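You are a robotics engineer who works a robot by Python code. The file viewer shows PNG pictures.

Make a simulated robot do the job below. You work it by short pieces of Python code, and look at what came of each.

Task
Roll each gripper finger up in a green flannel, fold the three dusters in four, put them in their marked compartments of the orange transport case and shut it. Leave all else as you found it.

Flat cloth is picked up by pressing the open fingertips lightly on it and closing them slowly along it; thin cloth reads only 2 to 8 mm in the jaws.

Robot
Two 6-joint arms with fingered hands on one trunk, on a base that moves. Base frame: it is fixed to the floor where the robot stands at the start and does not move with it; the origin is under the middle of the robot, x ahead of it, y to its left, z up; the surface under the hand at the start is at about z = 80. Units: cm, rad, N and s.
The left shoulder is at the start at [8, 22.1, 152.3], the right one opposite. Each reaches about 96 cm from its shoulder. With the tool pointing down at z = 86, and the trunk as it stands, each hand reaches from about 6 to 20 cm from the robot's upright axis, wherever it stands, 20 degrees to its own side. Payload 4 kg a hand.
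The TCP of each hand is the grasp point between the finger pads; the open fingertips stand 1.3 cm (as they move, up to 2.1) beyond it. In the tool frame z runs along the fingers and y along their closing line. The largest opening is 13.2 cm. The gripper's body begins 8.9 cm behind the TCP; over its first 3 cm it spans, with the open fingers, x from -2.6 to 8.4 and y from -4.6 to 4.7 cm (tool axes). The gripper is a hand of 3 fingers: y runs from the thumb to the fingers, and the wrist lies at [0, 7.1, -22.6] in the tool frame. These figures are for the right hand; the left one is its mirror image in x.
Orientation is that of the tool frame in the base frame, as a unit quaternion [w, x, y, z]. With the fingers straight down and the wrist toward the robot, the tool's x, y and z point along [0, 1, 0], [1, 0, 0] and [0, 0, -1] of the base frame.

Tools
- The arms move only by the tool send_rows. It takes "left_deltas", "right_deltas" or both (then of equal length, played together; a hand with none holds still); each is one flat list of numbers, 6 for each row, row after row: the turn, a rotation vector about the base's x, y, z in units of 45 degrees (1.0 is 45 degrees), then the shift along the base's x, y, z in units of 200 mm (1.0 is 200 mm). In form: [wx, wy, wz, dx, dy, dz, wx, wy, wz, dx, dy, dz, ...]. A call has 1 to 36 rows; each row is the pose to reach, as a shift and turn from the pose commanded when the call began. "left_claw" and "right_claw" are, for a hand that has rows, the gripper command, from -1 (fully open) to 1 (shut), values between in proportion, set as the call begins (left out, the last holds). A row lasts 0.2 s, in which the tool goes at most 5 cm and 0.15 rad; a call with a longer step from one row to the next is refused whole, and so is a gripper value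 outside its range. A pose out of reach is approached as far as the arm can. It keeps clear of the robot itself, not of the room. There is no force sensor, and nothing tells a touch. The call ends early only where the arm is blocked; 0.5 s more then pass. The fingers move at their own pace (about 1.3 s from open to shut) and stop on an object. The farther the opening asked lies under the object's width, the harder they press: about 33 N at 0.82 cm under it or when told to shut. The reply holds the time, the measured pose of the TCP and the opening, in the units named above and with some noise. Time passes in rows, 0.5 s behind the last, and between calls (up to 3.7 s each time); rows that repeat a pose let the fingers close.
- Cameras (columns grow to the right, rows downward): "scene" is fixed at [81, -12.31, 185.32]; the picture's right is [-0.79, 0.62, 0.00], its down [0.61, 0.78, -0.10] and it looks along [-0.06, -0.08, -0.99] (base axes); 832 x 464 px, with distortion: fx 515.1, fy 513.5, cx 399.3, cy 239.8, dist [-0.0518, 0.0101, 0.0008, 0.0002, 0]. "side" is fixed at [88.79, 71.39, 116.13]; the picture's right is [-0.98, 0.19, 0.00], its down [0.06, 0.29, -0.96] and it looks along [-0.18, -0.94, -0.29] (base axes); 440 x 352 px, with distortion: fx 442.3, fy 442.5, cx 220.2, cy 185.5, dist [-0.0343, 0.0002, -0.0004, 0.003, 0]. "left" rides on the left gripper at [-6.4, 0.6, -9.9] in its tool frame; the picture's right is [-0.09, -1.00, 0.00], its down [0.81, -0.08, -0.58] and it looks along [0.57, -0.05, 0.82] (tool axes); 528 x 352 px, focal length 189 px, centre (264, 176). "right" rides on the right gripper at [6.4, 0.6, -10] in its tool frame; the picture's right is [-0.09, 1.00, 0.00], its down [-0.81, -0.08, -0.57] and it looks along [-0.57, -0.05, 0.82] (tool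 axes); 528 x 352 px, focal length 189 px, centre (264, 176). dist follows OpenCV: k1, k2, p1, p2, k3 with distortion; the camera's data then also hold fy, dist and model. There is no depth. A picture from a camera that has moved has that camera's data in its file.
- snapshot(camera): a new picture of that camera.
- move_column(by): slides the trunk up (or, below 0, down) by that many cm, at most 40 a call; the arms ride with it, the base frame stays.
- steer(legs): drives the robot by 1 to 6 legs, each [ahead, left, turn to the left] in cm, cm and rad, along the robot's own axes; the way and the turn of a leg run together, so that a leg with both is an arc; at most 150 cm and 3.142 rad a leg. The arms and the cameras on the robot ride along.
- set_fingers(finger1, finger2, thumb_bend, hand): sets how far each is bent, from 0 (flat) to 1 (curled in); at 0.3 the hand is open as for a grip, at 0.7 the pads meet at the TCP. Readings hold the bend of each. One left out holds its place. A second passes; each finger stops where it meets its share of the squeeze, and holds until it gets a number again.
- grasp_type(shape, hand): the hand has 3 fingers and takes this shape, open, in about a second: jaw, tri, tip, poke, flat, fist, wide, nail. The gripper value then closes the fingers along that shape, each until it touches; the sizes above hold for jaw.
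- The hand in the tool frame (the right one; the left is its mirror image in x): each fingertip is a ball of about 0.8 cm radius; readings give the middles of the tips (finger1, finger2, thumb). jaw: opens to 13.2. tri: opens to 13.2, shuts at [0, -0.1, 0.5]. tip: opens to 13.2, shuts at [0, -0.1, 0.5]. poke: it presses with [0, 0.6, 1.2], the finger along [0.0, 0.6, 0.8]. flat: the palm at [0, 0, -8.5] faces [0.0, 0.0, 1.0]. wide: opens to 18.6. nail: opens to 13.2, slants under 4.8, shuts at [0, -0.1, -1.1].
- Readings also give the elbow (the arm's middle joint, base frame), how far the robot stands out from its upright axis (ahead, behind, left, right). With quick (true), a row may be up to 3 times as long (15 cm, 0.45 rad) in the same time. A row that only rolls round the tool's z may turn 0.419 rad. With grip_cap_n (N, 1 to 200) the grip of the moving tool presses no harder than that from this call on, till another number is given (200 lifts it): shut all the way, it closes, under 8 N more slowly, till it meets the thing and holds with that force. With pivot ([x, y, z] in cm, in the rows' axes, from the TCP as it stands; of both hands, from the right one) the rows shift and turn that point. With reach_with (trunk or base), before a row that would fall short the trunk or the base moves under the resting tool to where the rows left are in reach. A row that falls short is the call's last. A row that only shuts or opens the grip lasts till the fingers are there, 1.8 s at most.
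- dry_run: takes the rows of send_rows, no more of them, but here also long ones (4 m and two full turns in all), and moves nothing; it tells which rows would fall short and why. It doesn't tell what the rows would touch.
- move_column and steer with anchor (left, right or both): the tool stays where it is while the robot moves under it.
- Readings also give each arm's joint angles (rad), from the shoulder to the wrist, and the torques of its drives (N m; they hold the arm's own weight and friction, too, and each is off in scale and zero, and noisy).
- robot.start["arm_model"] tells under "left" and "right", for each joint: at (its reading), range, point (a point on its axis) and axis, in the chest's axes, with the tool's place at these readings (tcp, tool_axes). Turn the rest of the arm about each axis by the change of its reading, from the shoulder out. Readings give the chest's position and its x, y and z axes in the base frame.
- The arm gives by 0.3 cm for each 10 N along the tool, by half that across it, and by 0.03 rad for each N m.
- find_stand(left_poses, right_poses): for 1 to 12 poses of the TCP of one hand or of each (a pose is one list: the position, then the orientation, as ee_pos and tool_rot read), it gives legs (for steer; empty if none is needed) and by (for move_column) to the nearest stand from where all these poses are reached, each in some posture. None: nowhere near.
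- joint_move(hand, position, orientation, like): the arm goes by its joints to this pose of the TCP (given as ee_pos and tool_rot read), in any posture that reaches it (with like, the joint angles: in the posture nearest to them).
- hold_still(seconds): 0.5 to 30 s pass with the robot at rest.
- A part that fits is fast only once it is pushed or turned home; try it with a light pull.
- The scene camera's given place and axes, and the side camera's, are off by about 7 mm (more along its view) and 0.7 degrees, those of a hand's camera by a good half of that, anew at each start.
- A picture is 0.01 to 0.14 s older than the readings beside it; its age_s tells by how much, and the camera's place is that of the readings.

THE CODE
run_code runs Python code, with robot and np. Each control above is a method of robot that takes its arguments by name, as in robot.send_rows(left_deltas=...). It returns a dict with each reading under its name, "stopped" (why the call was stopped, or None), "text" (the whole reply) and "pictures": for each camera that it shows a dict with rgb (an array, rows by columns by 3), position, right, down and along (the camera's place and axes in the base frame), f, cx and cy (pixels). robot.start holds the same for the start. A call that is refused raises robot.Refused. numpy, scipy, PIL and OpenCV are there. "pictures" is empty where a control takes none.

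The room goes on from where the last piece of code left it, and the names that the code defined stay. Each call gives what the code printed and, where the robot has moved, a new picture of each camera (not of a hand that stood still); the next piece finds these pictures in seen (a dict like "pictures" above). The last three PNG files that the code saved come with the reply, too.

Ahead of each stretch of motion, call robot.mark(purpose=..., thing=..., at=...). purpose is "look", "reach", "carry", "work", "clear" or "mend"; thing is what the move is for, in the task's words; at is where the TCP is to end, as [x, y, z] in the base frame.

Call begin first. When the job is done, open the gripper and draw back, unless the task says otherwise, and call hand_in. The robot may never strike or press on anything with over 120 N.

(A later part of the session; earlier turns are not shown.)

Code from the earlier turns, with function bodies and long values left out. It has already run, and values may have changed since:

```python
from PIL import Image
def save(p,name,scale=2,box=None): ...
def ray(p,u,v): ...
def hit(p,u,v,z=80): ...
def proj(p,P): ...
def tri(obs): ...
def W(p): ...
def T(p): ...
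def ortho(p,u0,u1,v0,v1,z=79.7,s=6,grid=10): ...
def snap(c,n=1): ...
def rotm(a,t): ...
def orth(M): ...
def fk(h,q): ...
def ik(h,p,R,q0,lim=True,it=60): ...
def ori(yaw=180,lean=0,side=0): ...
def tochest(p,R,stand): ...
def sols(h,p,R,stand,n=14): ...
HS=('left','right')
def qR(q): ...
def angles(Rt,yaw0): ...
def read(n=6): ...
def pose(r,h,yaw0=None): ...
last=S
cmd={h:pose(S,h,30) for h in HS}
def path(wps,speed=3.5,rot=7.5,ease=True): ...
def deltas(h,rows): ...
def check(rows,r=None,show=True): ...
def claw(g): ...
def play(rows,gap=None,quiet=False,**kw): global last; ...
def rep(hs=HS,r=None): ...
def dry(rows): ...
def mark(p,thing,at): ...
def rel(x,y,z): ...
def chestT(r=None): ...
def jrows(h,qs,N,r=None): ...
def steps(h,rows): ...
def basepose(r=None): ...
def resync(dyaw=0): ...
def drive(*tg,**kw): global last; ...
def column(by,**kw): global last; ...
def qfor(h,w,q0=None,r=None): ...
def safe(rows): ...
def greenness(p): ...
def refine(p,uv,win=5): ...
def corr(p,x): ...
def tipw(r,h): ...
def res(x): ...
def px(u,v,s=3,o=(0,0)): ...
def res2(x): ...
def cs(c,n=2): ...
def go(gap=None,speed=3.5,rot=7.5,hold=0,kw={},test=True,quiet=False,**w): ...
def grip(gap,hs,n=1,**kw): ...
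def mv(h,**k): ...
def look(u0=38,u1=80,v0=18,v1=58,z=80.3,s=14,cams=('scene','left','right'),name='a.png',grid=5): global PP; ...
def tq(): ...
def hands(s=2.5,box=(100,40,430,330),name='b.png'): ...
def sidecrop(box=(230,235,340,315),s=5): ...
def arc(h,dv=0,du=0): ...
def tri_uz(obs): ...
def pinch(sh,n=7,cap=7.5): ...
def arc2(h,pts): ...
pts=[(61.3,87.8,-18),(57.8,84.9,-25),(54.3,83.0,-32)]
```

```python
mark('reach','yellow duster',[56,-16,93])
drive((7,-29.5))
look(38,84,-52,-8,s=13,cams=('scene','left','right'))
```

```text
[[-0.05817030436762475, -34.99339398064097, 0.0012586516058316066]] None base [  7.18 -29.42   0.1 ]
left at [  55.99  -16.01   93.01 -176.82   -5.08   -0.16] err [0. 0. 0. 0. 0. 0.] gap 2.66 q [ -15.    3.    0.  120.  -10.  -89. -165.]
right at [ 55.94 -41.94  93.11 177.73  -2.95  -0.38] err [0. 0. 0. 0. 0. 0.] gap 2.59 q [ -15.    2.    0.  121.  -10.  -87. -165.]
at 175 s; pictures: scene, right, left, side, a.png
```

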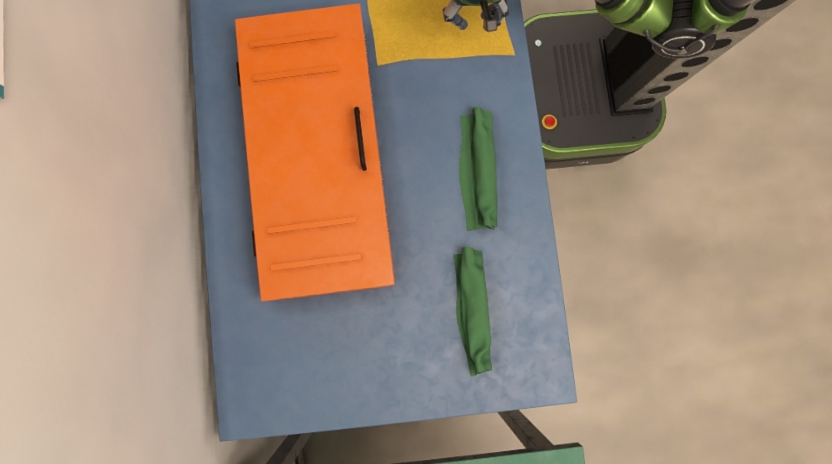

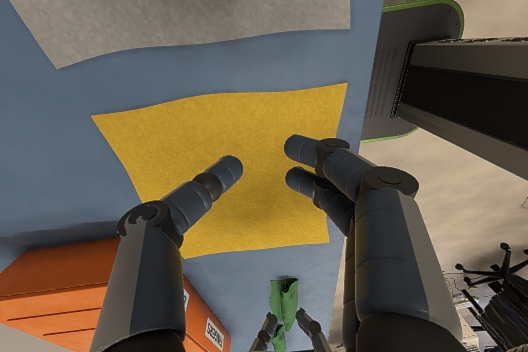

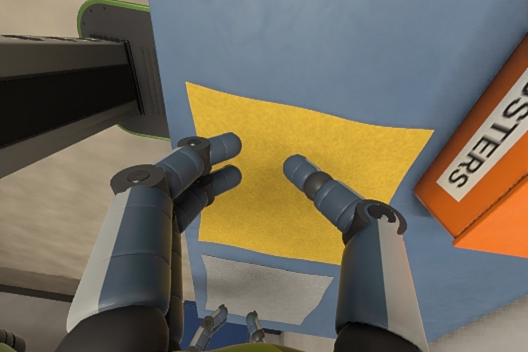

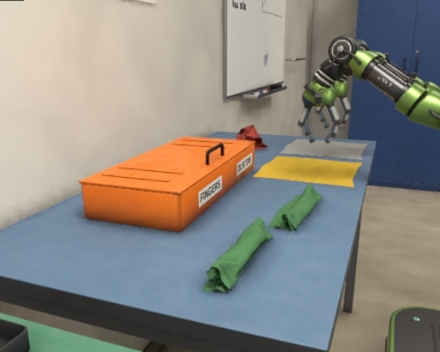

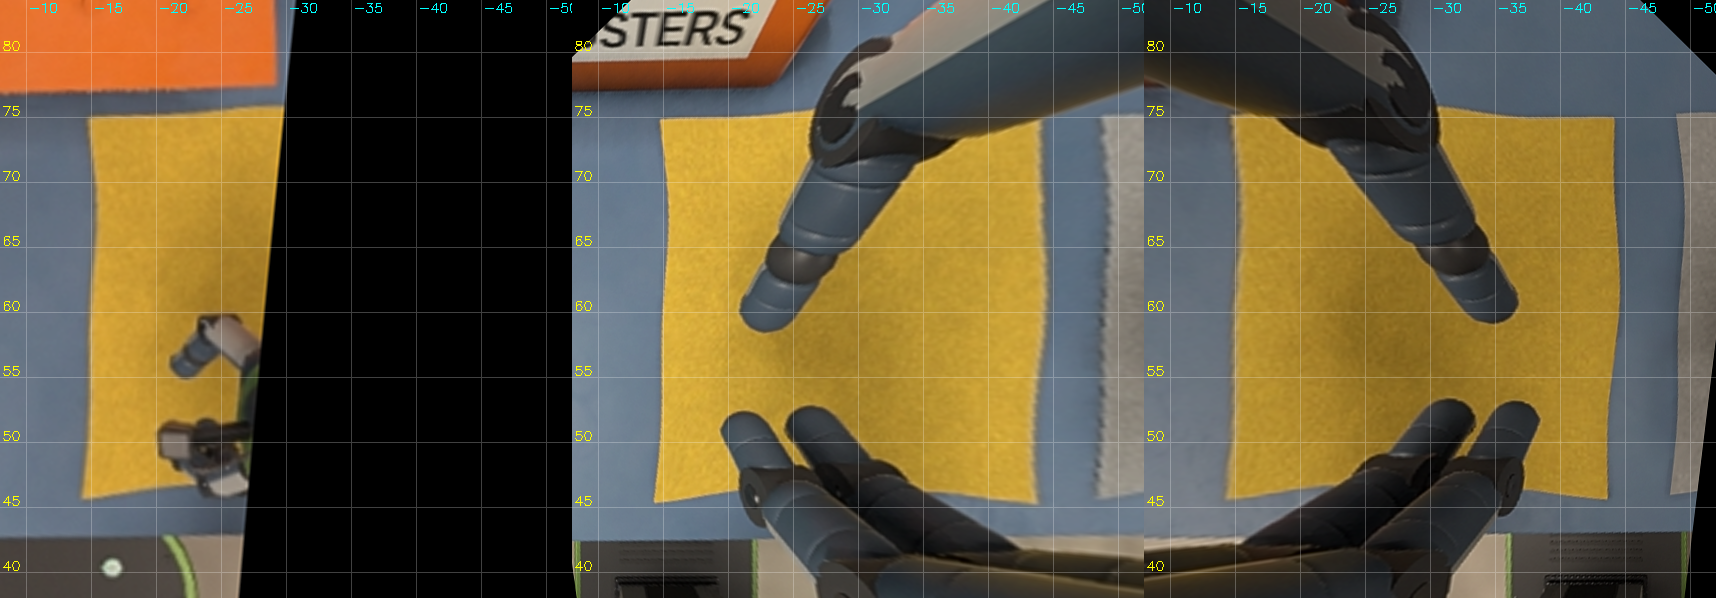

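```python
mark('reach','middle line of the yellow duster',[60.4,-20,81.2])
go(left=[[59.8,-19.5,85.5,-180,-1.5,0],[60.4,-19.8,82.3,-180,-1.5,0],[60.4,-19.8,81.2,-180,-1.5,0]],right=[[59.8,-39.2,85.5,180,-1.5,0],[60.4,-38.9,82.3,180,-1.5,0],[60.4,-38.9,81.2,180,-1.5,0]],gap=4.6,speed=[2.8,1.6,0.6]);tq()
mark('work','fold the yellow duster in half',[60.4,-19.8,81.2])
grip(0,HS,n=6,grip_cap_n=7.5);tq();hands(name='a.png')
```

```text
left at [  60.2   -19.5    81.52 -180.06   -1.38   -0.11] err [-0.2   0.3   0.32 -0.06  0.12 -0.11] gap 4.63 q [ -18.    4.    0.   98.  -12.  -65. -160.]
right at [ 60.24 -38.65  81.51 180.2   -1.29   0.21] err [-0.16  0.25  0.31  0.2   0.21  0.21] gap 4.65 q [ -18.    4.    0.   98.  -12.  -65. -161.]
tq [ 1.24  5.19 -0.15  9.5   0.03  0.26  0.29] [-0.4   7.57 -0.43  2.08 -0.15 -0.24  0.09]
tips [-1.25  3.13  0.48  1.16  3.04  0.48  0.   -3.19  0.38] [ 1.22  3.02  0.37 -1.19  3.11  0.49  0.03 -3.07  0.38]
left at [  60.37  -19.59   81.59 -180.16   -1.18    0.  ] err [-0.03  0.21  0.39 -0.16  0.32  0.  ] gap 0.0 q [ -18.    4.    0.   98.  -12.  -65. -160.]
right at [ 60.22 -38.66  81.47 180.2   -1.39   0.15] err [-0.18  0.24  0.27  0.2   0.11  0.15] gap 0.01 q [ -18.    4.    0.   98.  -12.  -65. -161.]
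tq [ 0.6   5.18  0.13  8.73 -0.04  0.02  0.13] [-0.33  8.11 -0.38  1.89 -0.26 -0.12 -0.05]
tips [-1.14  0.04  0.48  1.21  0.26  0.53 -0.04 -1.13  0.4 ] [ 1.29  0.43  0.55 -1.3   0.46  0.48  0.08 -0.89  0.39]
at 180 s; pictures: scene, right, left, side, a.png
```

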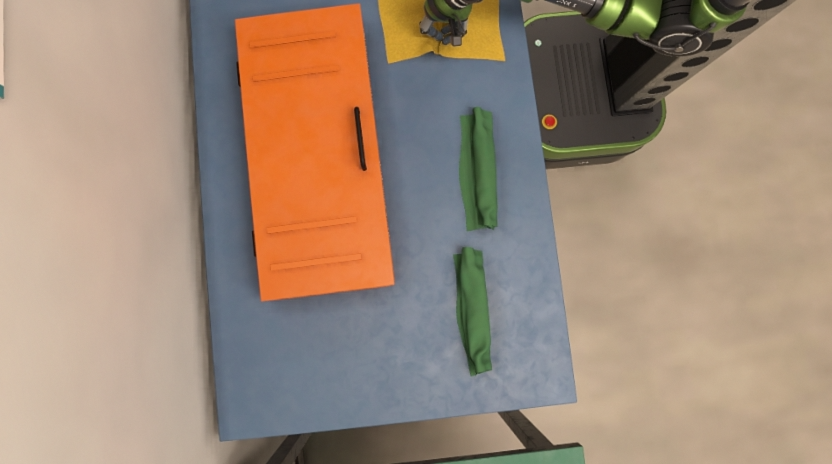

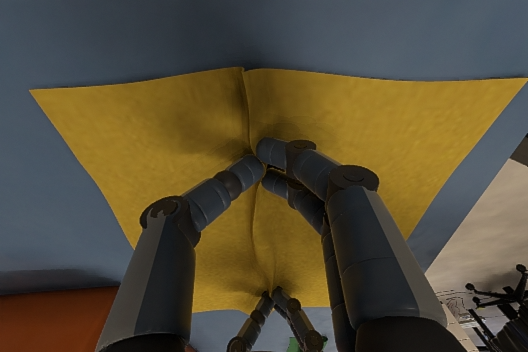

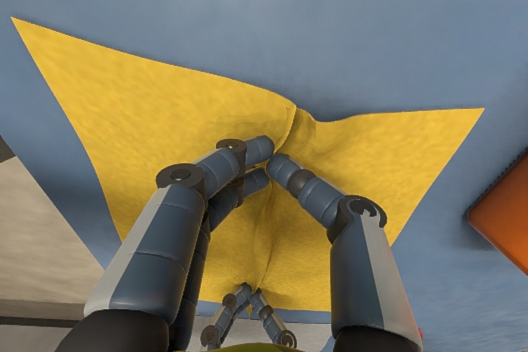

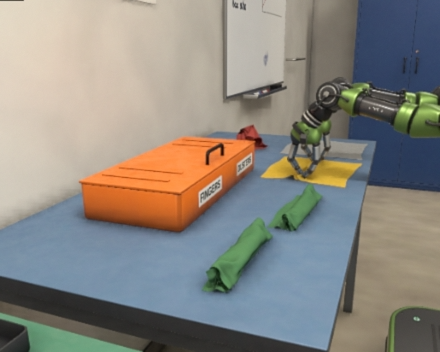

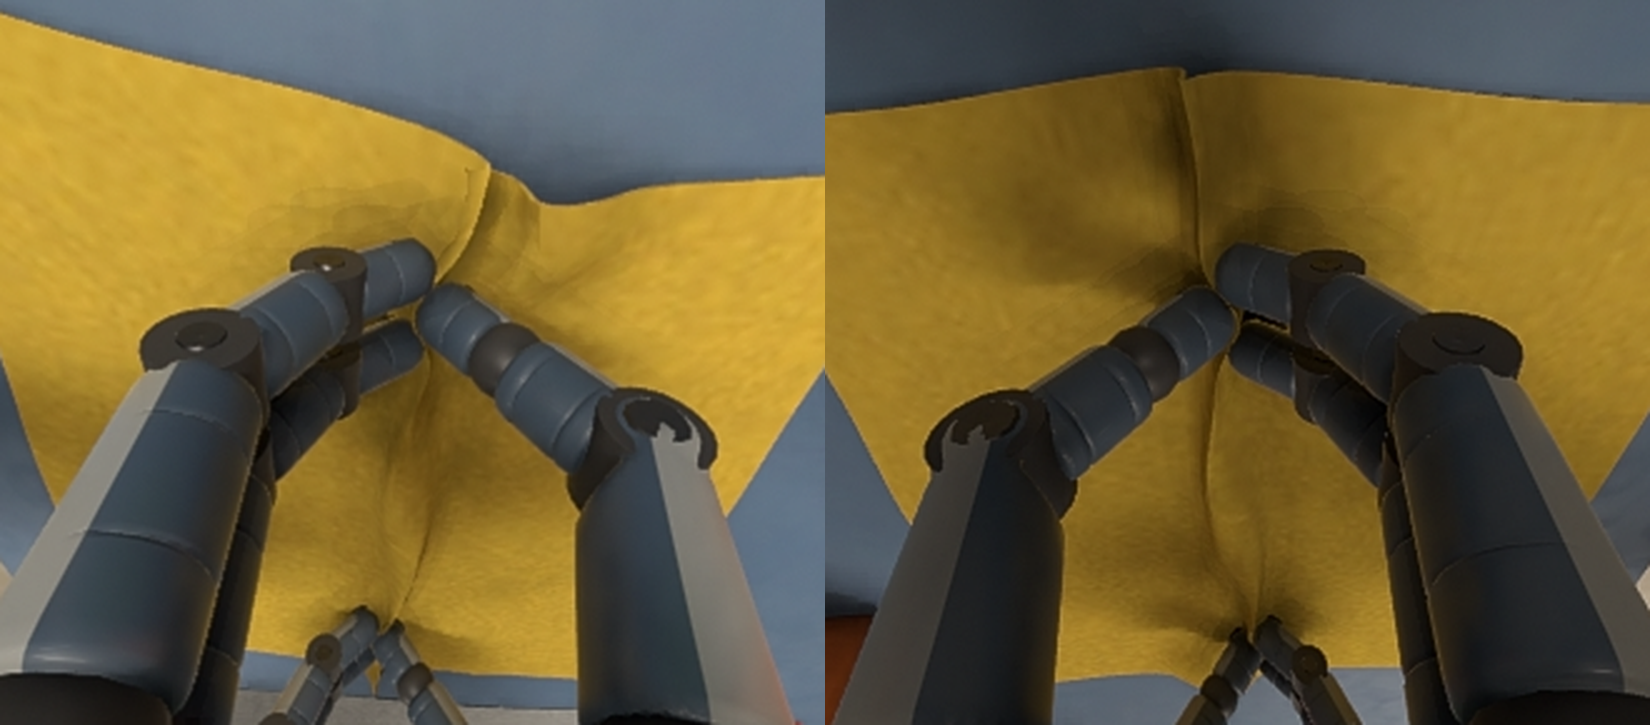

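```python
go(left=[mv('left',z=81.6),mv('left',z=85)],right=[mv('right',z=81.6),mv('right',z=85)],gap=0,kw={'grip_cap_n':15},speed=[0.2,0.9],test=False);tq();hands(name='a.png')
```

```text
left at [  60.22  -19.63   84.96 -180.22   -1.38   -0.11] err [-0.18  0.17 -0.04 -0.22  0.12 -0.11] gap 0.0 q [ -18.    4.    0.  103.  -12.  -70. -162.]
right at [ 60.19 -38.67  85.19 180.1   -1.65   0.14] err [-0.21  0.23  0.19  0.1  -0.15  0.14] gap 0.01 q [ -18.    4.    0.  103.  -12.  -71. -162.]
tq [ 1.93  7.13  0.22 12.1  -0.33  0.52  0.02] [-0.29 11.58 -0.4   5.   -0.73  0.11 -0.16]
tips [-1.14  0.04  0.48  1.19  0.09  0.53  0.   -1.09  0.44] [ 1.29  0.43  0.55 -1.18  0.38  0.49 -0.03 -0.72  0.3 ]
at 182 s; pictures: scene, right, left, side, a.png
```

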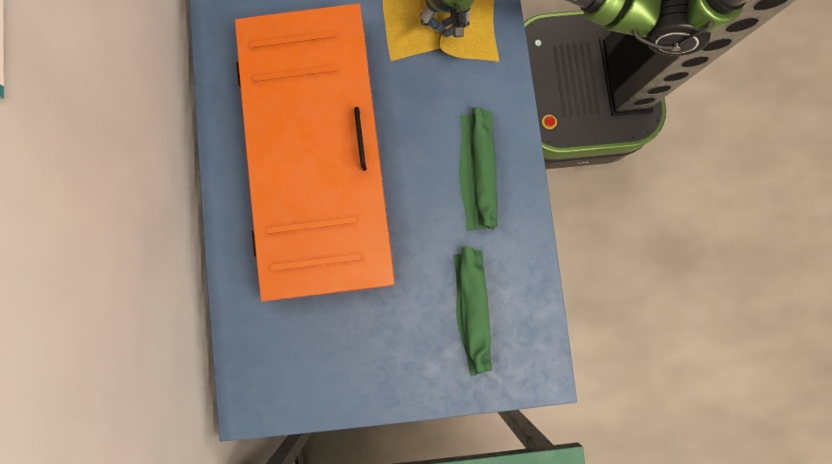

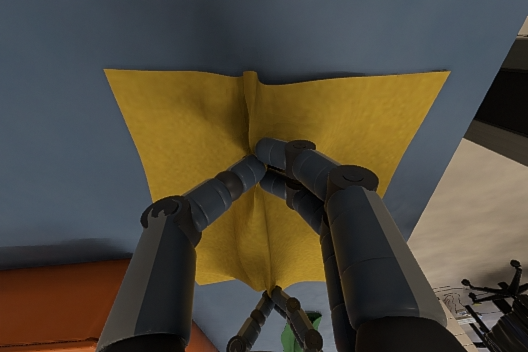

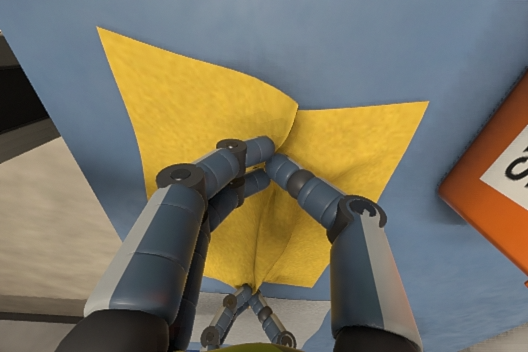

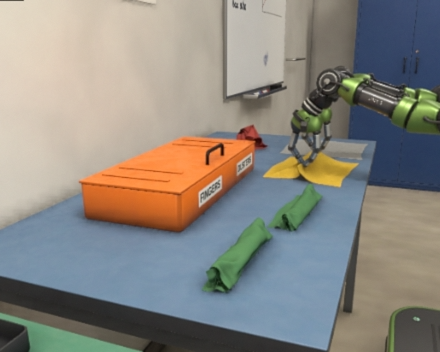

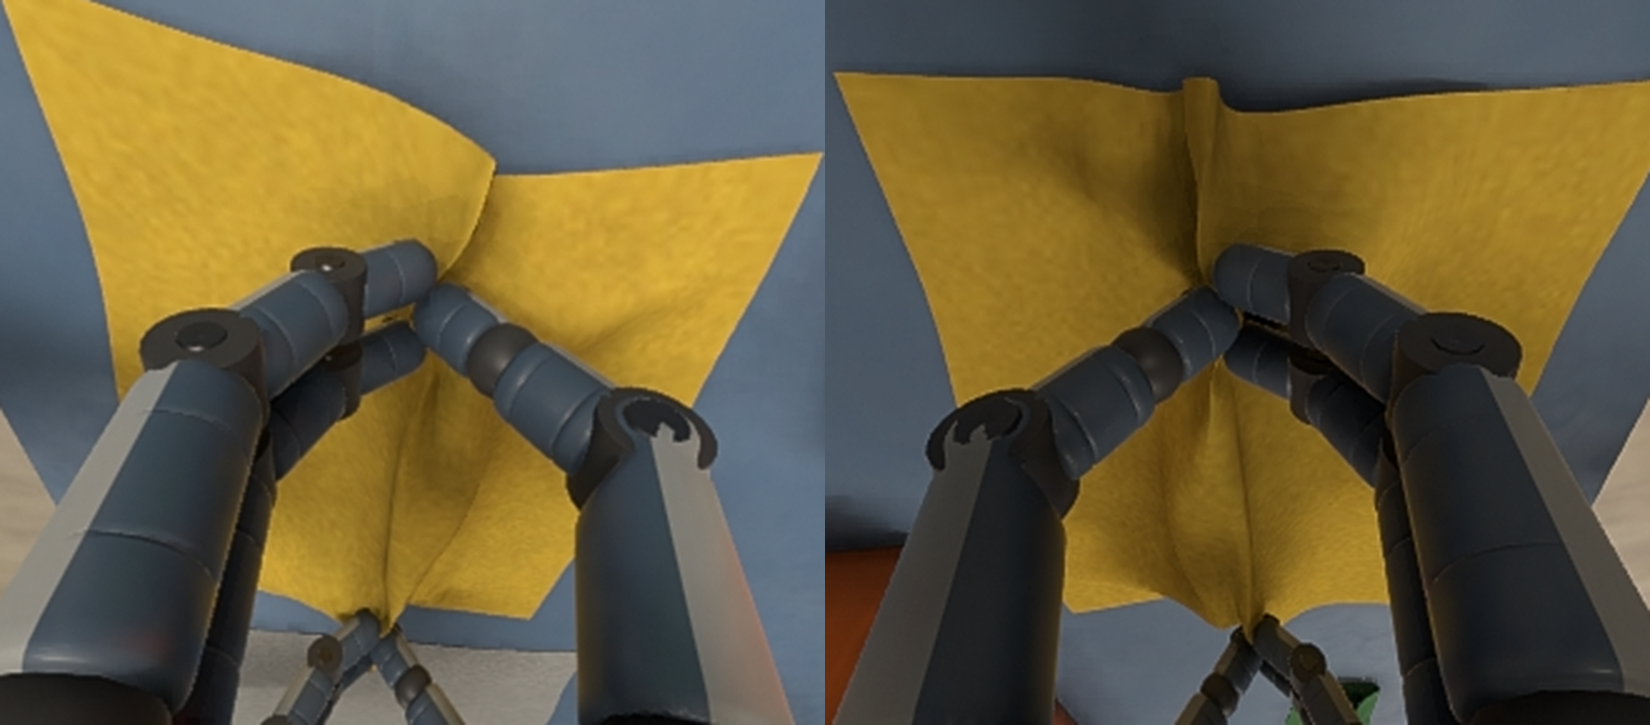

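```python
go(left=[mv('left',z=92,dv=-0.1),mv('left',u=62,z=97.5,dv=-0.1),mv('left',u=66.5,z=98.5,dv=-0.1)],right=[mv('right',z=92,dv=0.1),mv('right',u=62,z=97.5,dv=0.1),mv('right',u=66.5,z=98.5,dv=0.1)],speed=[2,2,1.5],hold=2);tq();hands(name='a.png');save(snap('side',3),'c.png',10,(240,100,380,200))
```

```text
left at [  66.26  -19.68   98.55 -180.06   -1.48   -0.16] err [-0.24  0.22  0.05 -0.06  0.02 -0.16] gap 0.0 q [ -16.   20.    0.  106.  -10.  -89. -167.]
right at [ 66.39 -38.61  98.74 180.1   -1.8    0.19] err [-0.11  0.19  0.24  0.1  -0.3   0.19] gap 0.01 q [ -16.   20.    0.  106.  -10.  -89. -167.]
tq [ 1.59 10.32  0.05 10.3  -0.13  0.77  0.16] [-0.4  16.13 -0.41  4.06 -0.44  0.38  0.01]
tips [-1.14  0.04  0.48  1.19  0.09  0.53  0.   -1.09  0.44] [ 1.29  0.43  0.55 -1.19  0.35  0.46 -0.03 -0.72  0.3 ]
at 186 s; pictures: scene, right, left, side, a.png, c.png
```

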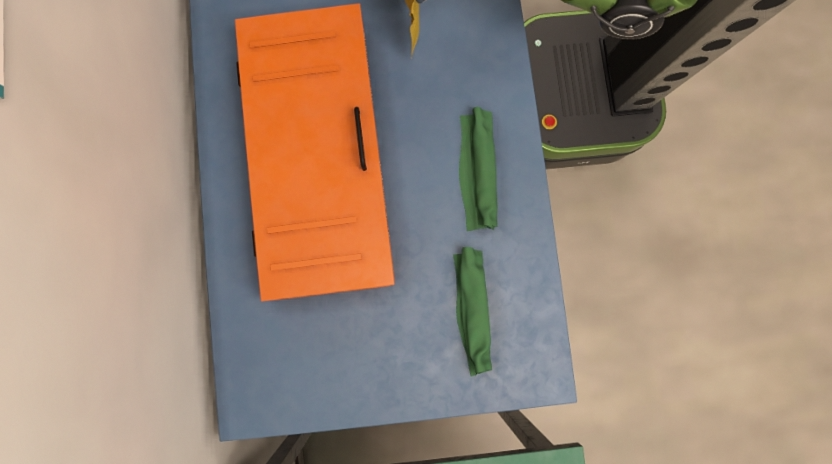

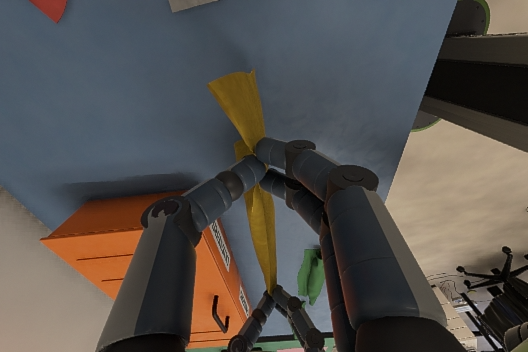

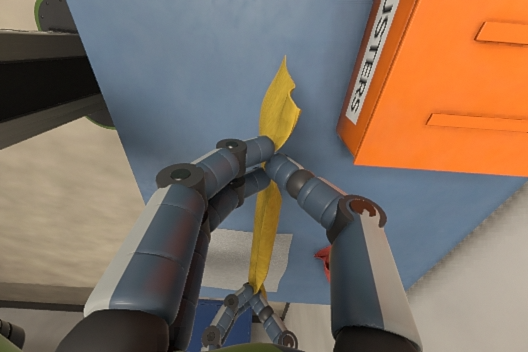

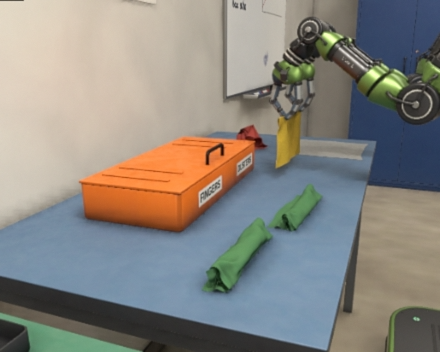

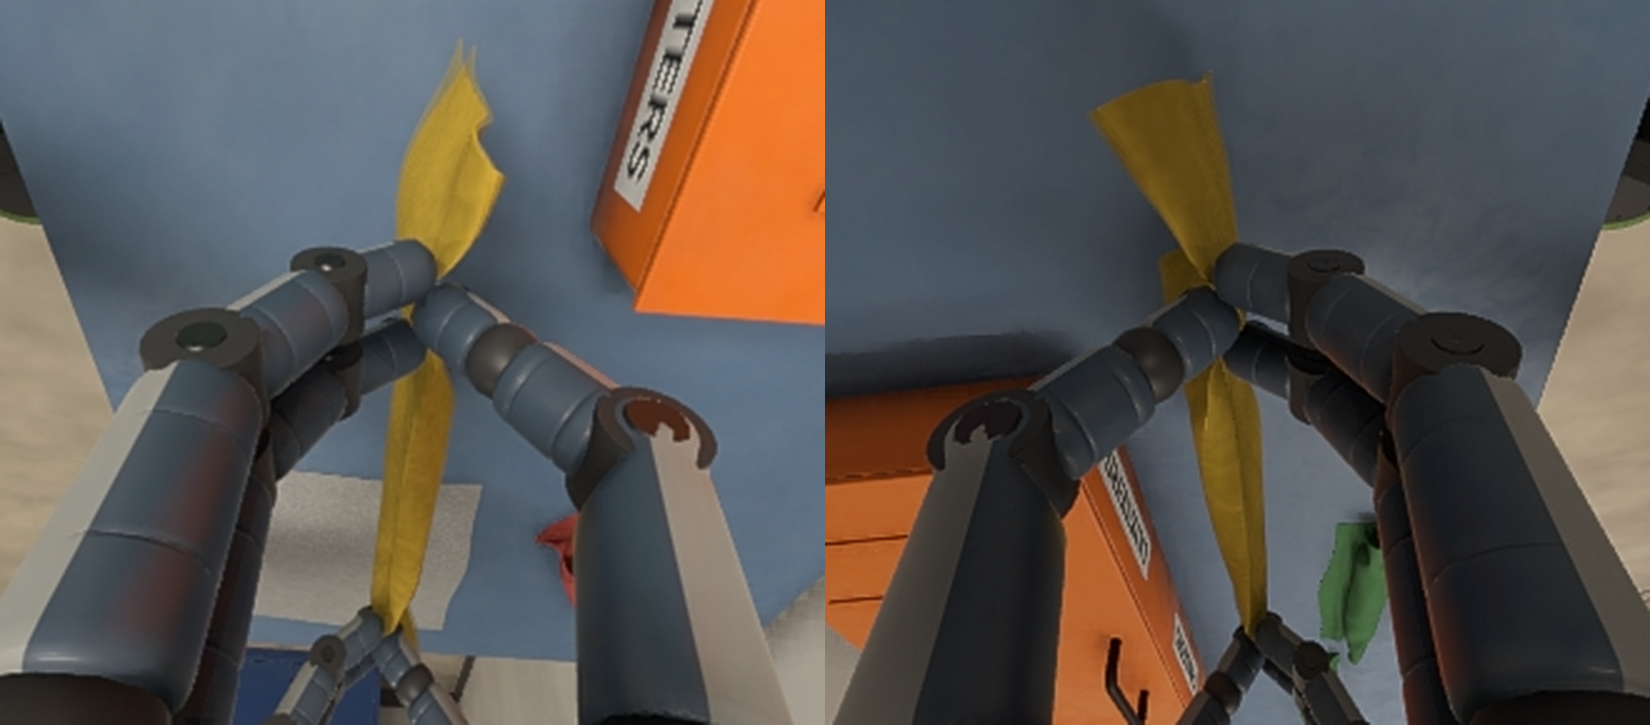

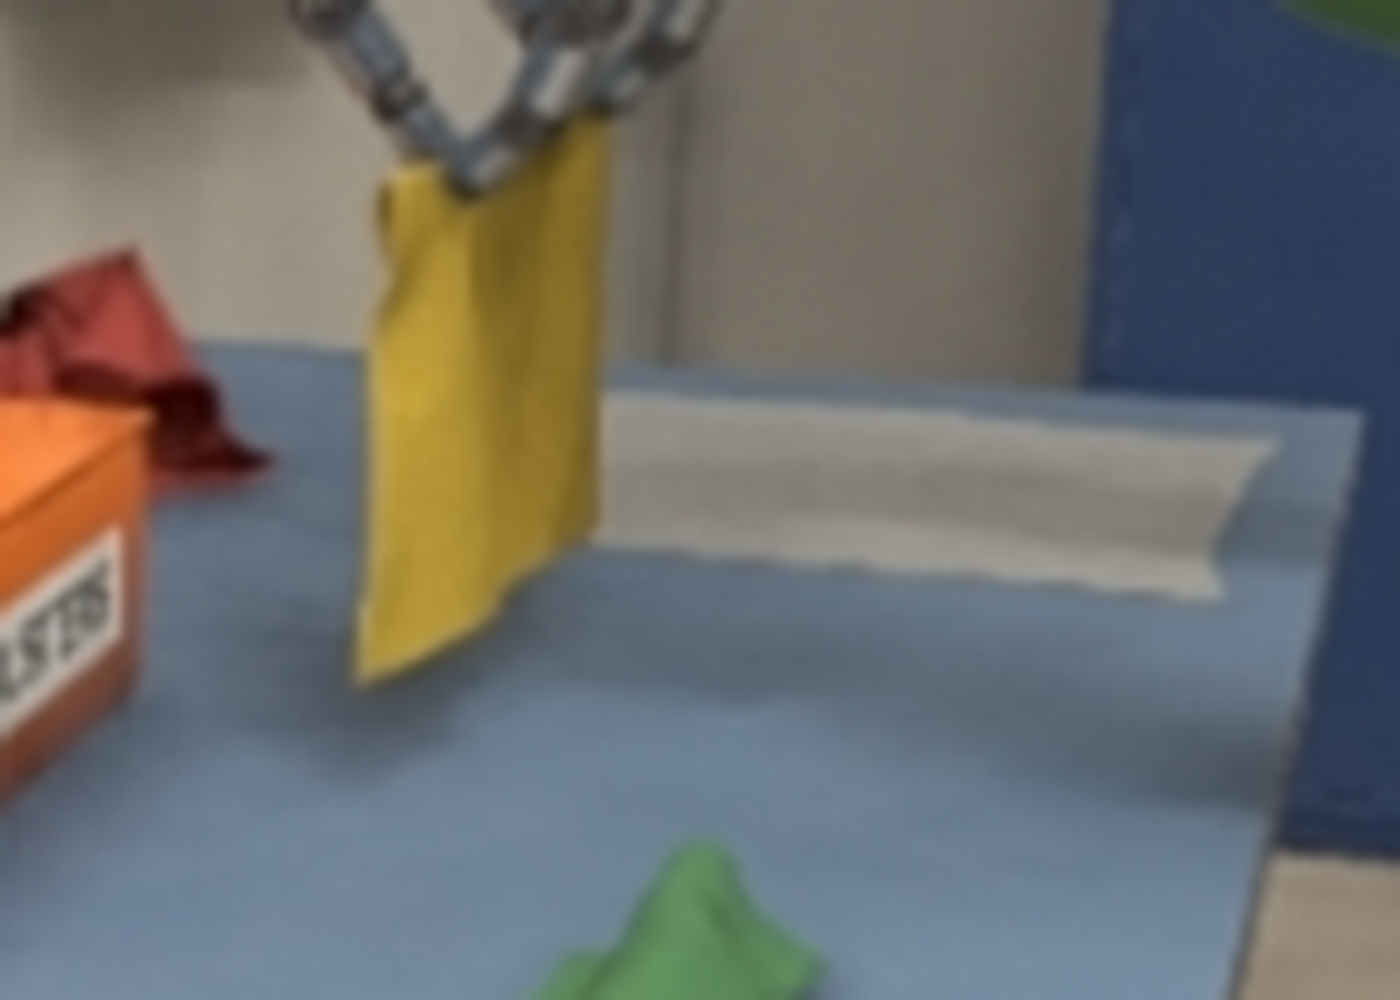

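```python
mark('work','fold the yellow duster in half',[50.3,-19.9,82.1])
pts=[(65.3,95,2),(61.3,90,10),(55.3,84.6,20),(50.3,82.2,27)]
go(left=arc2('left',pts),right=arc2('right',pts),speed=1.7,rot=4);tq();hands(name='a.png')
mark('clear','yellow duster',[50,-18,88])
grip(2.4,HS)
go(left=[mv('left',u=48.6,z=85,lean=22),mv('left',u=50,v=-14,z=91,lean=5,yaw=-175)],right=[mv('right',u=48.6,z=85,lean=22),mv('right',u=53,v=-40,z=91,lean=5,yaw=165)],speed=[1.6,2.5])
look(40,76,-50,-10,s=14,cams=('scene','left','right'),name='b.png')
```

```text
left at [  50.24  -19.76   82.48 -180.21   27.07    0.31] err [-0.06  0.14  0.28 -0.21  0.07  0.31] gap 0.0 q [ -34.  -24.    0.  115.  -52.  -41. -121.]
right at [ 50.19 -38.7   82.3  180.06  27.32   0.25] err [-0.11  0.1   0.1   0.06  0.32  0.25] gap 0.01 q [ -34.  -24.    0.  115.  -53.  -41. -121.]
tq [ 0.87 -0.73  0.31 11.91 -0.49  0.15  0.03] [-0.97  0.62 -0.35  4.74 -0.87 -0.01 -0.04]
tips [-1.14  0.04  0.48  1.19  0.09  0.53 -0.04 -1.    0.25] [ 1.29  0.43  0.55 -1.21  0.47  0.54 -0.03 -0.72  0.3 ]
left at [  50.24  -19.74   82.46 -180.21   27.07    0.31] err [-0.06  0.16  0.26 -0.21  0.07  0.31] gap 2.37 q [ -34.  -24.    0.  115.  -52.  -41. -121.]
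right at [ 50.18 -38.73  82.3  179.94  27.18   0.33] err [-0.12  0.07  0.1  -0.06  0.18  0.33] gap 2.35 q [ -34.  -24.    0.  115.  -53.  -41. -121.]
left at [  49.82  -13.87   91.05 -174.97    5.08    0.08] err [-0.18  0.13  0.05  0.03  0.08  0.08] gap 2.38 q [ -16.  -14.    0.  131.  -15.  -74. -160.]
right at [ 52.89 -39.97  90.98 165.27   5.    -0.03] err [-0.11  0.03 -0.02  0.27 -0.   -0.03] gap 2.31 q [ -24.   -6.    0.  124.  -26.  -80. -145.]
at 192 s; pictures: scene, right, left, side, a.png, b.png
```

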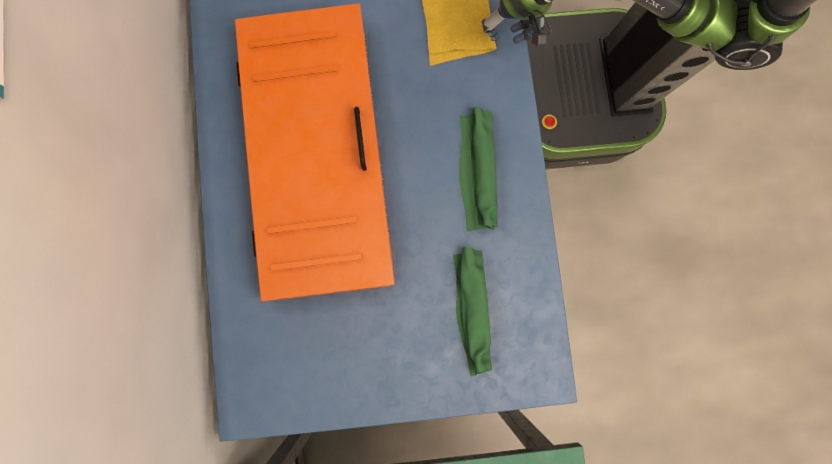

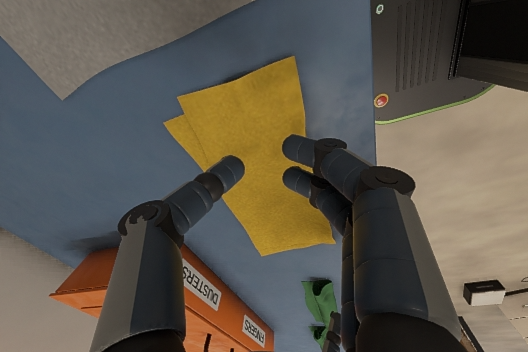

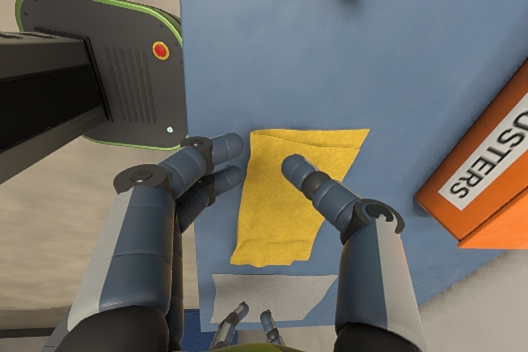

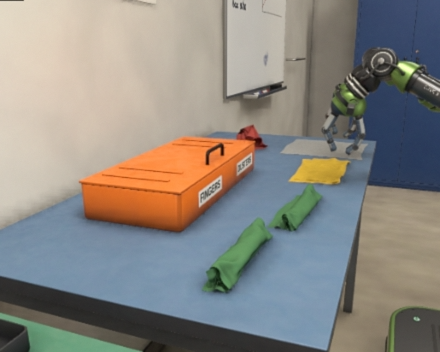

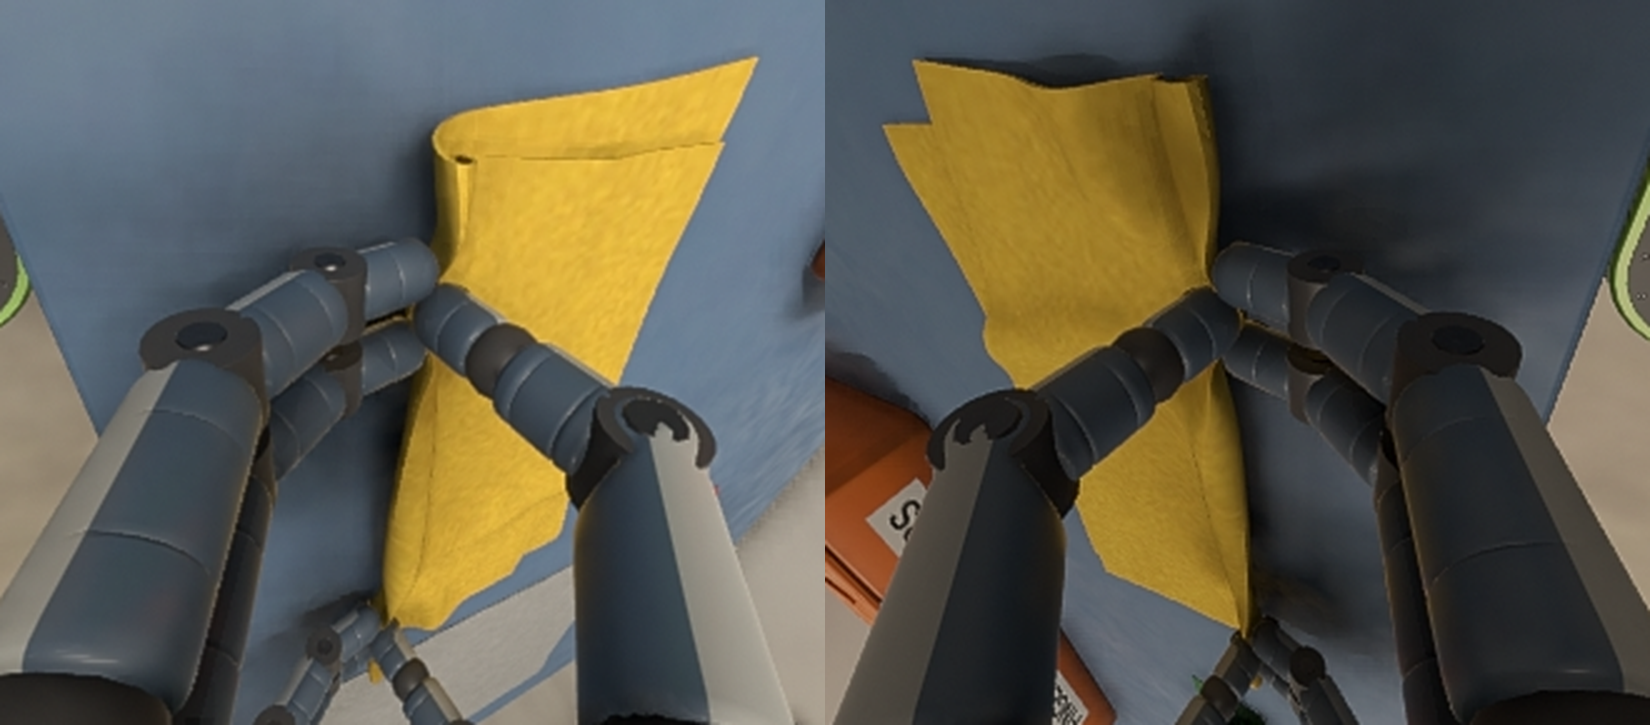

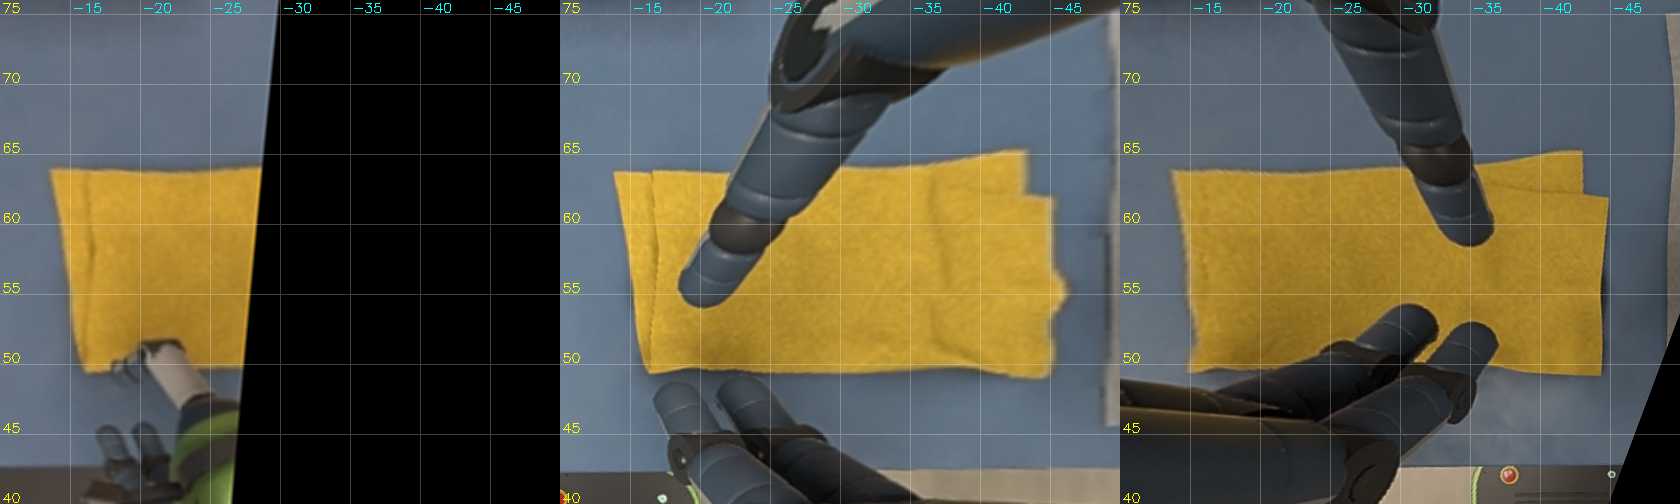

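```python
mark('mend','top layer of the yellow duster',[59.2,-44.3,83])
go(right=[[58.2,-43.6,85.5,170,-8,0],[59.2,-44.4,83,172,-10,0]],speed=[2.5,1.5])
R=cs('right',3);Image.fromarray(ortho(R,46,70,-52,-28,z=80.3,s=36,grid=2)).save('a.png');print(T(tipw(last,'right').T).T)
```

```text
right at [ 59.12 -44.13  83.01 171.96  -9.9    0.3 ] err [-0.08  0.27  0.01 -0.04  0.1   0.3 ] gap 2.31 q [ -11.    6.    0.   99.  -11.  -77. -162.]
[[ 56.97 -45.09  82.88]
 [ 57.29 -42.66  82.72]
 [ 61.07 -44.4   82.27]]
at 194 s; pictures: scene, right, side, a.png
```

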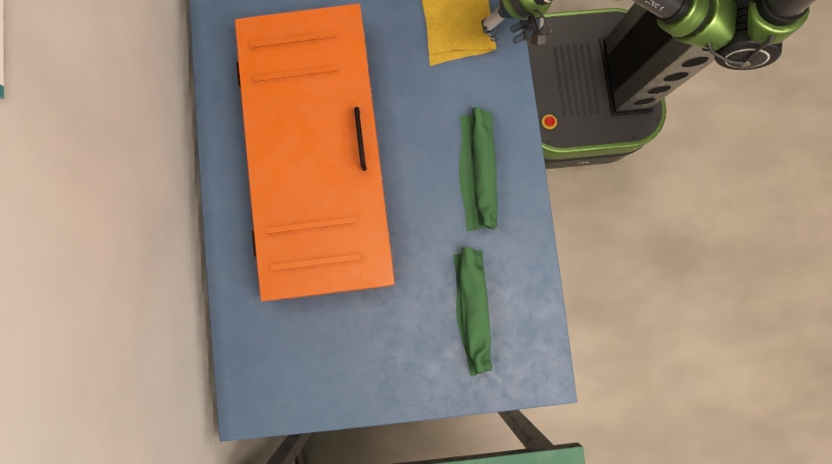

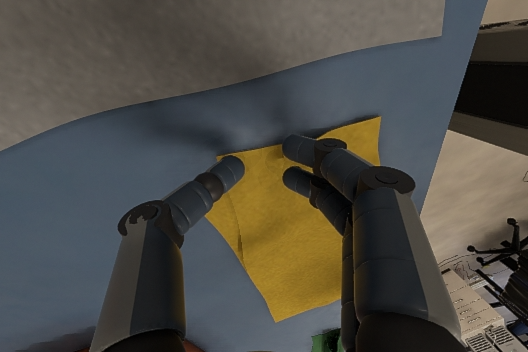

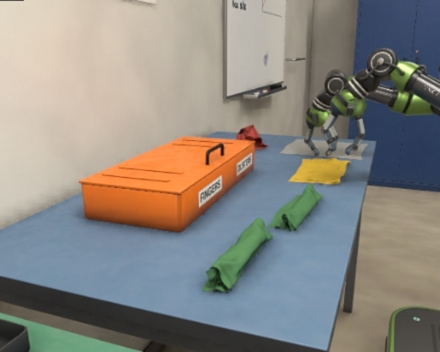

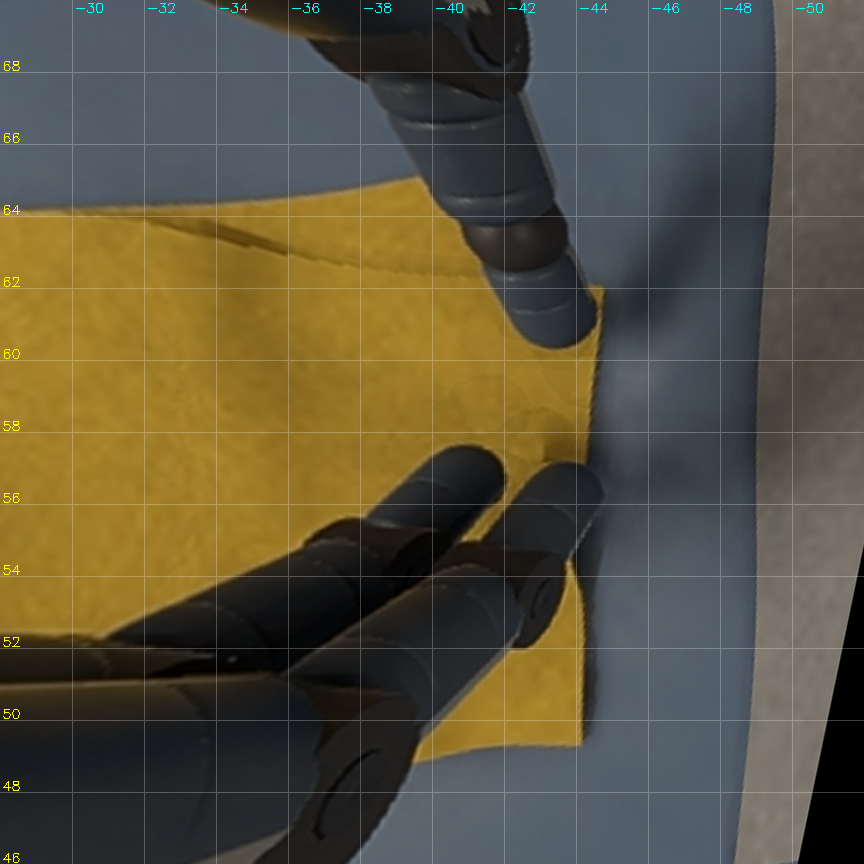

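```python
print(cmd)
rep()
```

```text
{'left': array([  50.,  -14.,   91., -175.,    5.,    0.]), 'right': array([ 59.2, -44.4,  83. , 172. , -10. ,   0. ])}
left at [  49.83  -13.87   91.03 -174.97    5.08    0.08] err [-0.17  0.13  0.03  0.03  0.08  0.08] gap 2.38 q [ -16.  -14.    0.  131.  -15.  -74. -160.]
right at [ 59.12 -44.13  83.01 171.96  -9.9    0.3 ] err [-0.08  0.27  0.01 -0.04  0.1   0.3 ] gap 2.31 q [ -11.    6.    0.   99.  -11.  -77. -162.]
at 194 s; pictures: none, as the robot has not moved
```

```python
look(42,72,-52,-8,z=80.5,s=12,cams=('scene','left','right'))
hands(s=1.6,box=(0,0,528,352))
print([T(x) for x in tipw(last,'right')])
```

```text
[array([ 56.97, -45.09,  82.88]), array([ 57.29, -42.66,  82.72]), array([ 61.07, -44.4 ,  82.27])]
at 194 s; pictures: a.png, b.png
```

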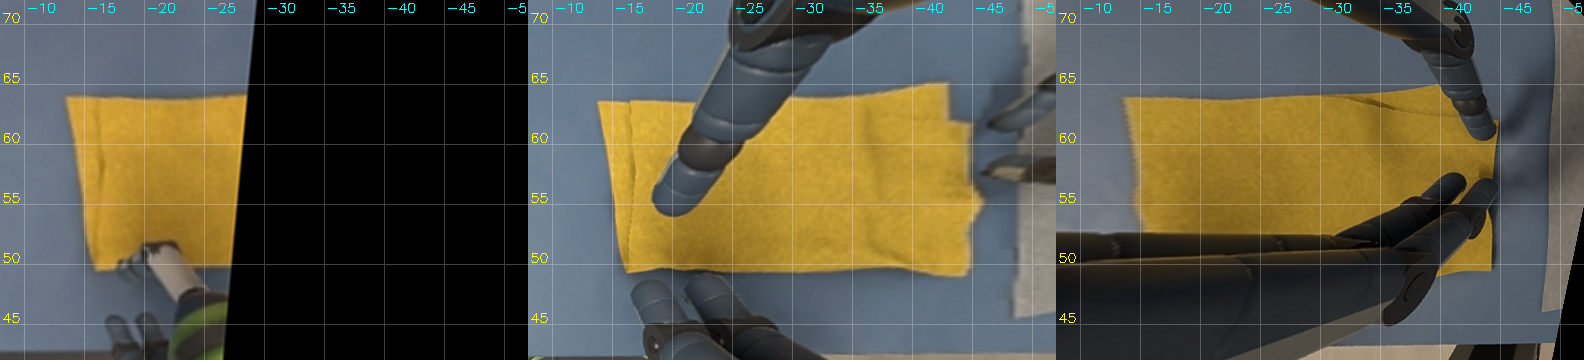

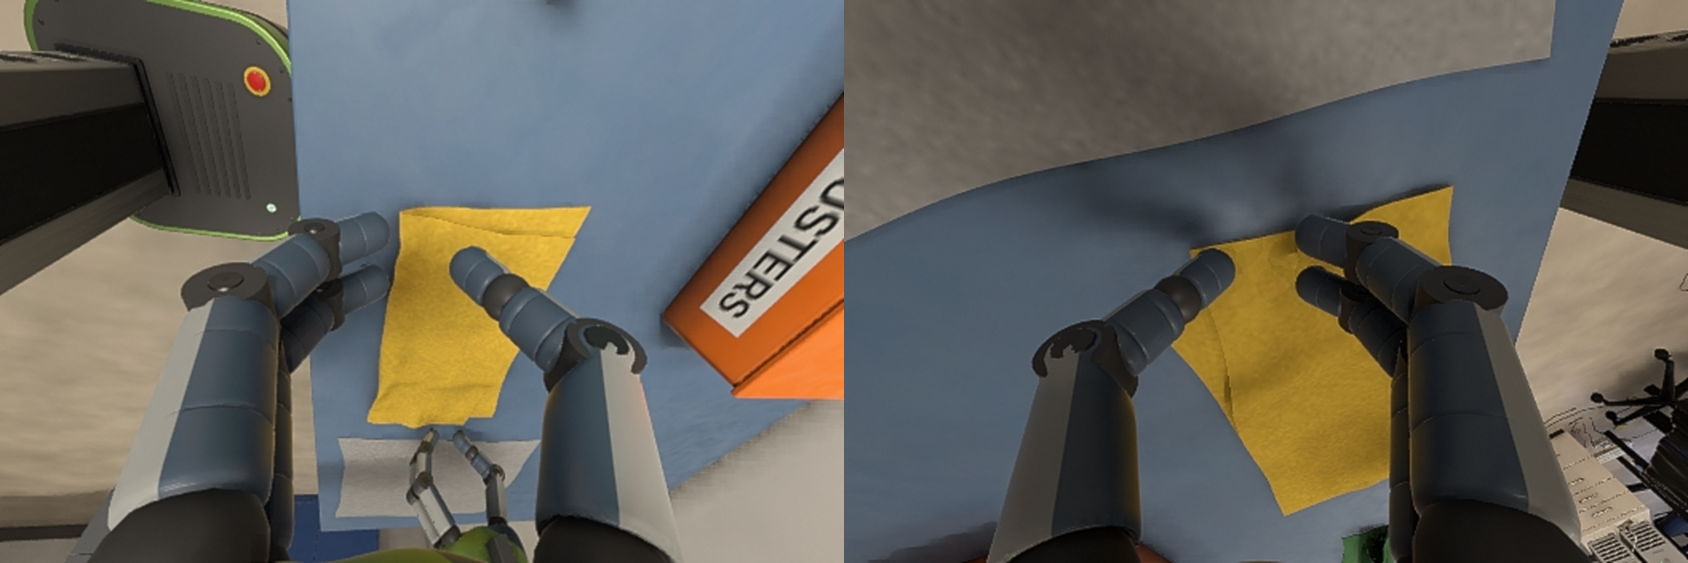

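```python
mark('mend','yellow duster: square the top layer',[62.3,-43.6,84.5])
go(right=[mv('right',v=-44.2,z=81.5),mv('right',u=60.6,v=-44.0,z=81.5),mv('right',u=62.3,v=-43.7,z=81.5),mv('right',u=62.4,v=-43.7,z=85)],speed=[0.8,0.8,0.8,2])
look(42,72,-52,-8,z=80.5,s=12,cams=('scene','left','right'))
hands(s=1.6,box=(0,0,528,352))
```

```text
right at [ 62.36 -43.55  84.86 171.95  -9.83   0.2 ] err [-0.04  0.15 -0.14 -0.05  0.17  0.2 ] gap 2.34 q [ -11.   11.    0.   96.  -11.  -78. -162.]
at 197 s; pictures: scene, right, side, a.png, b.png
```

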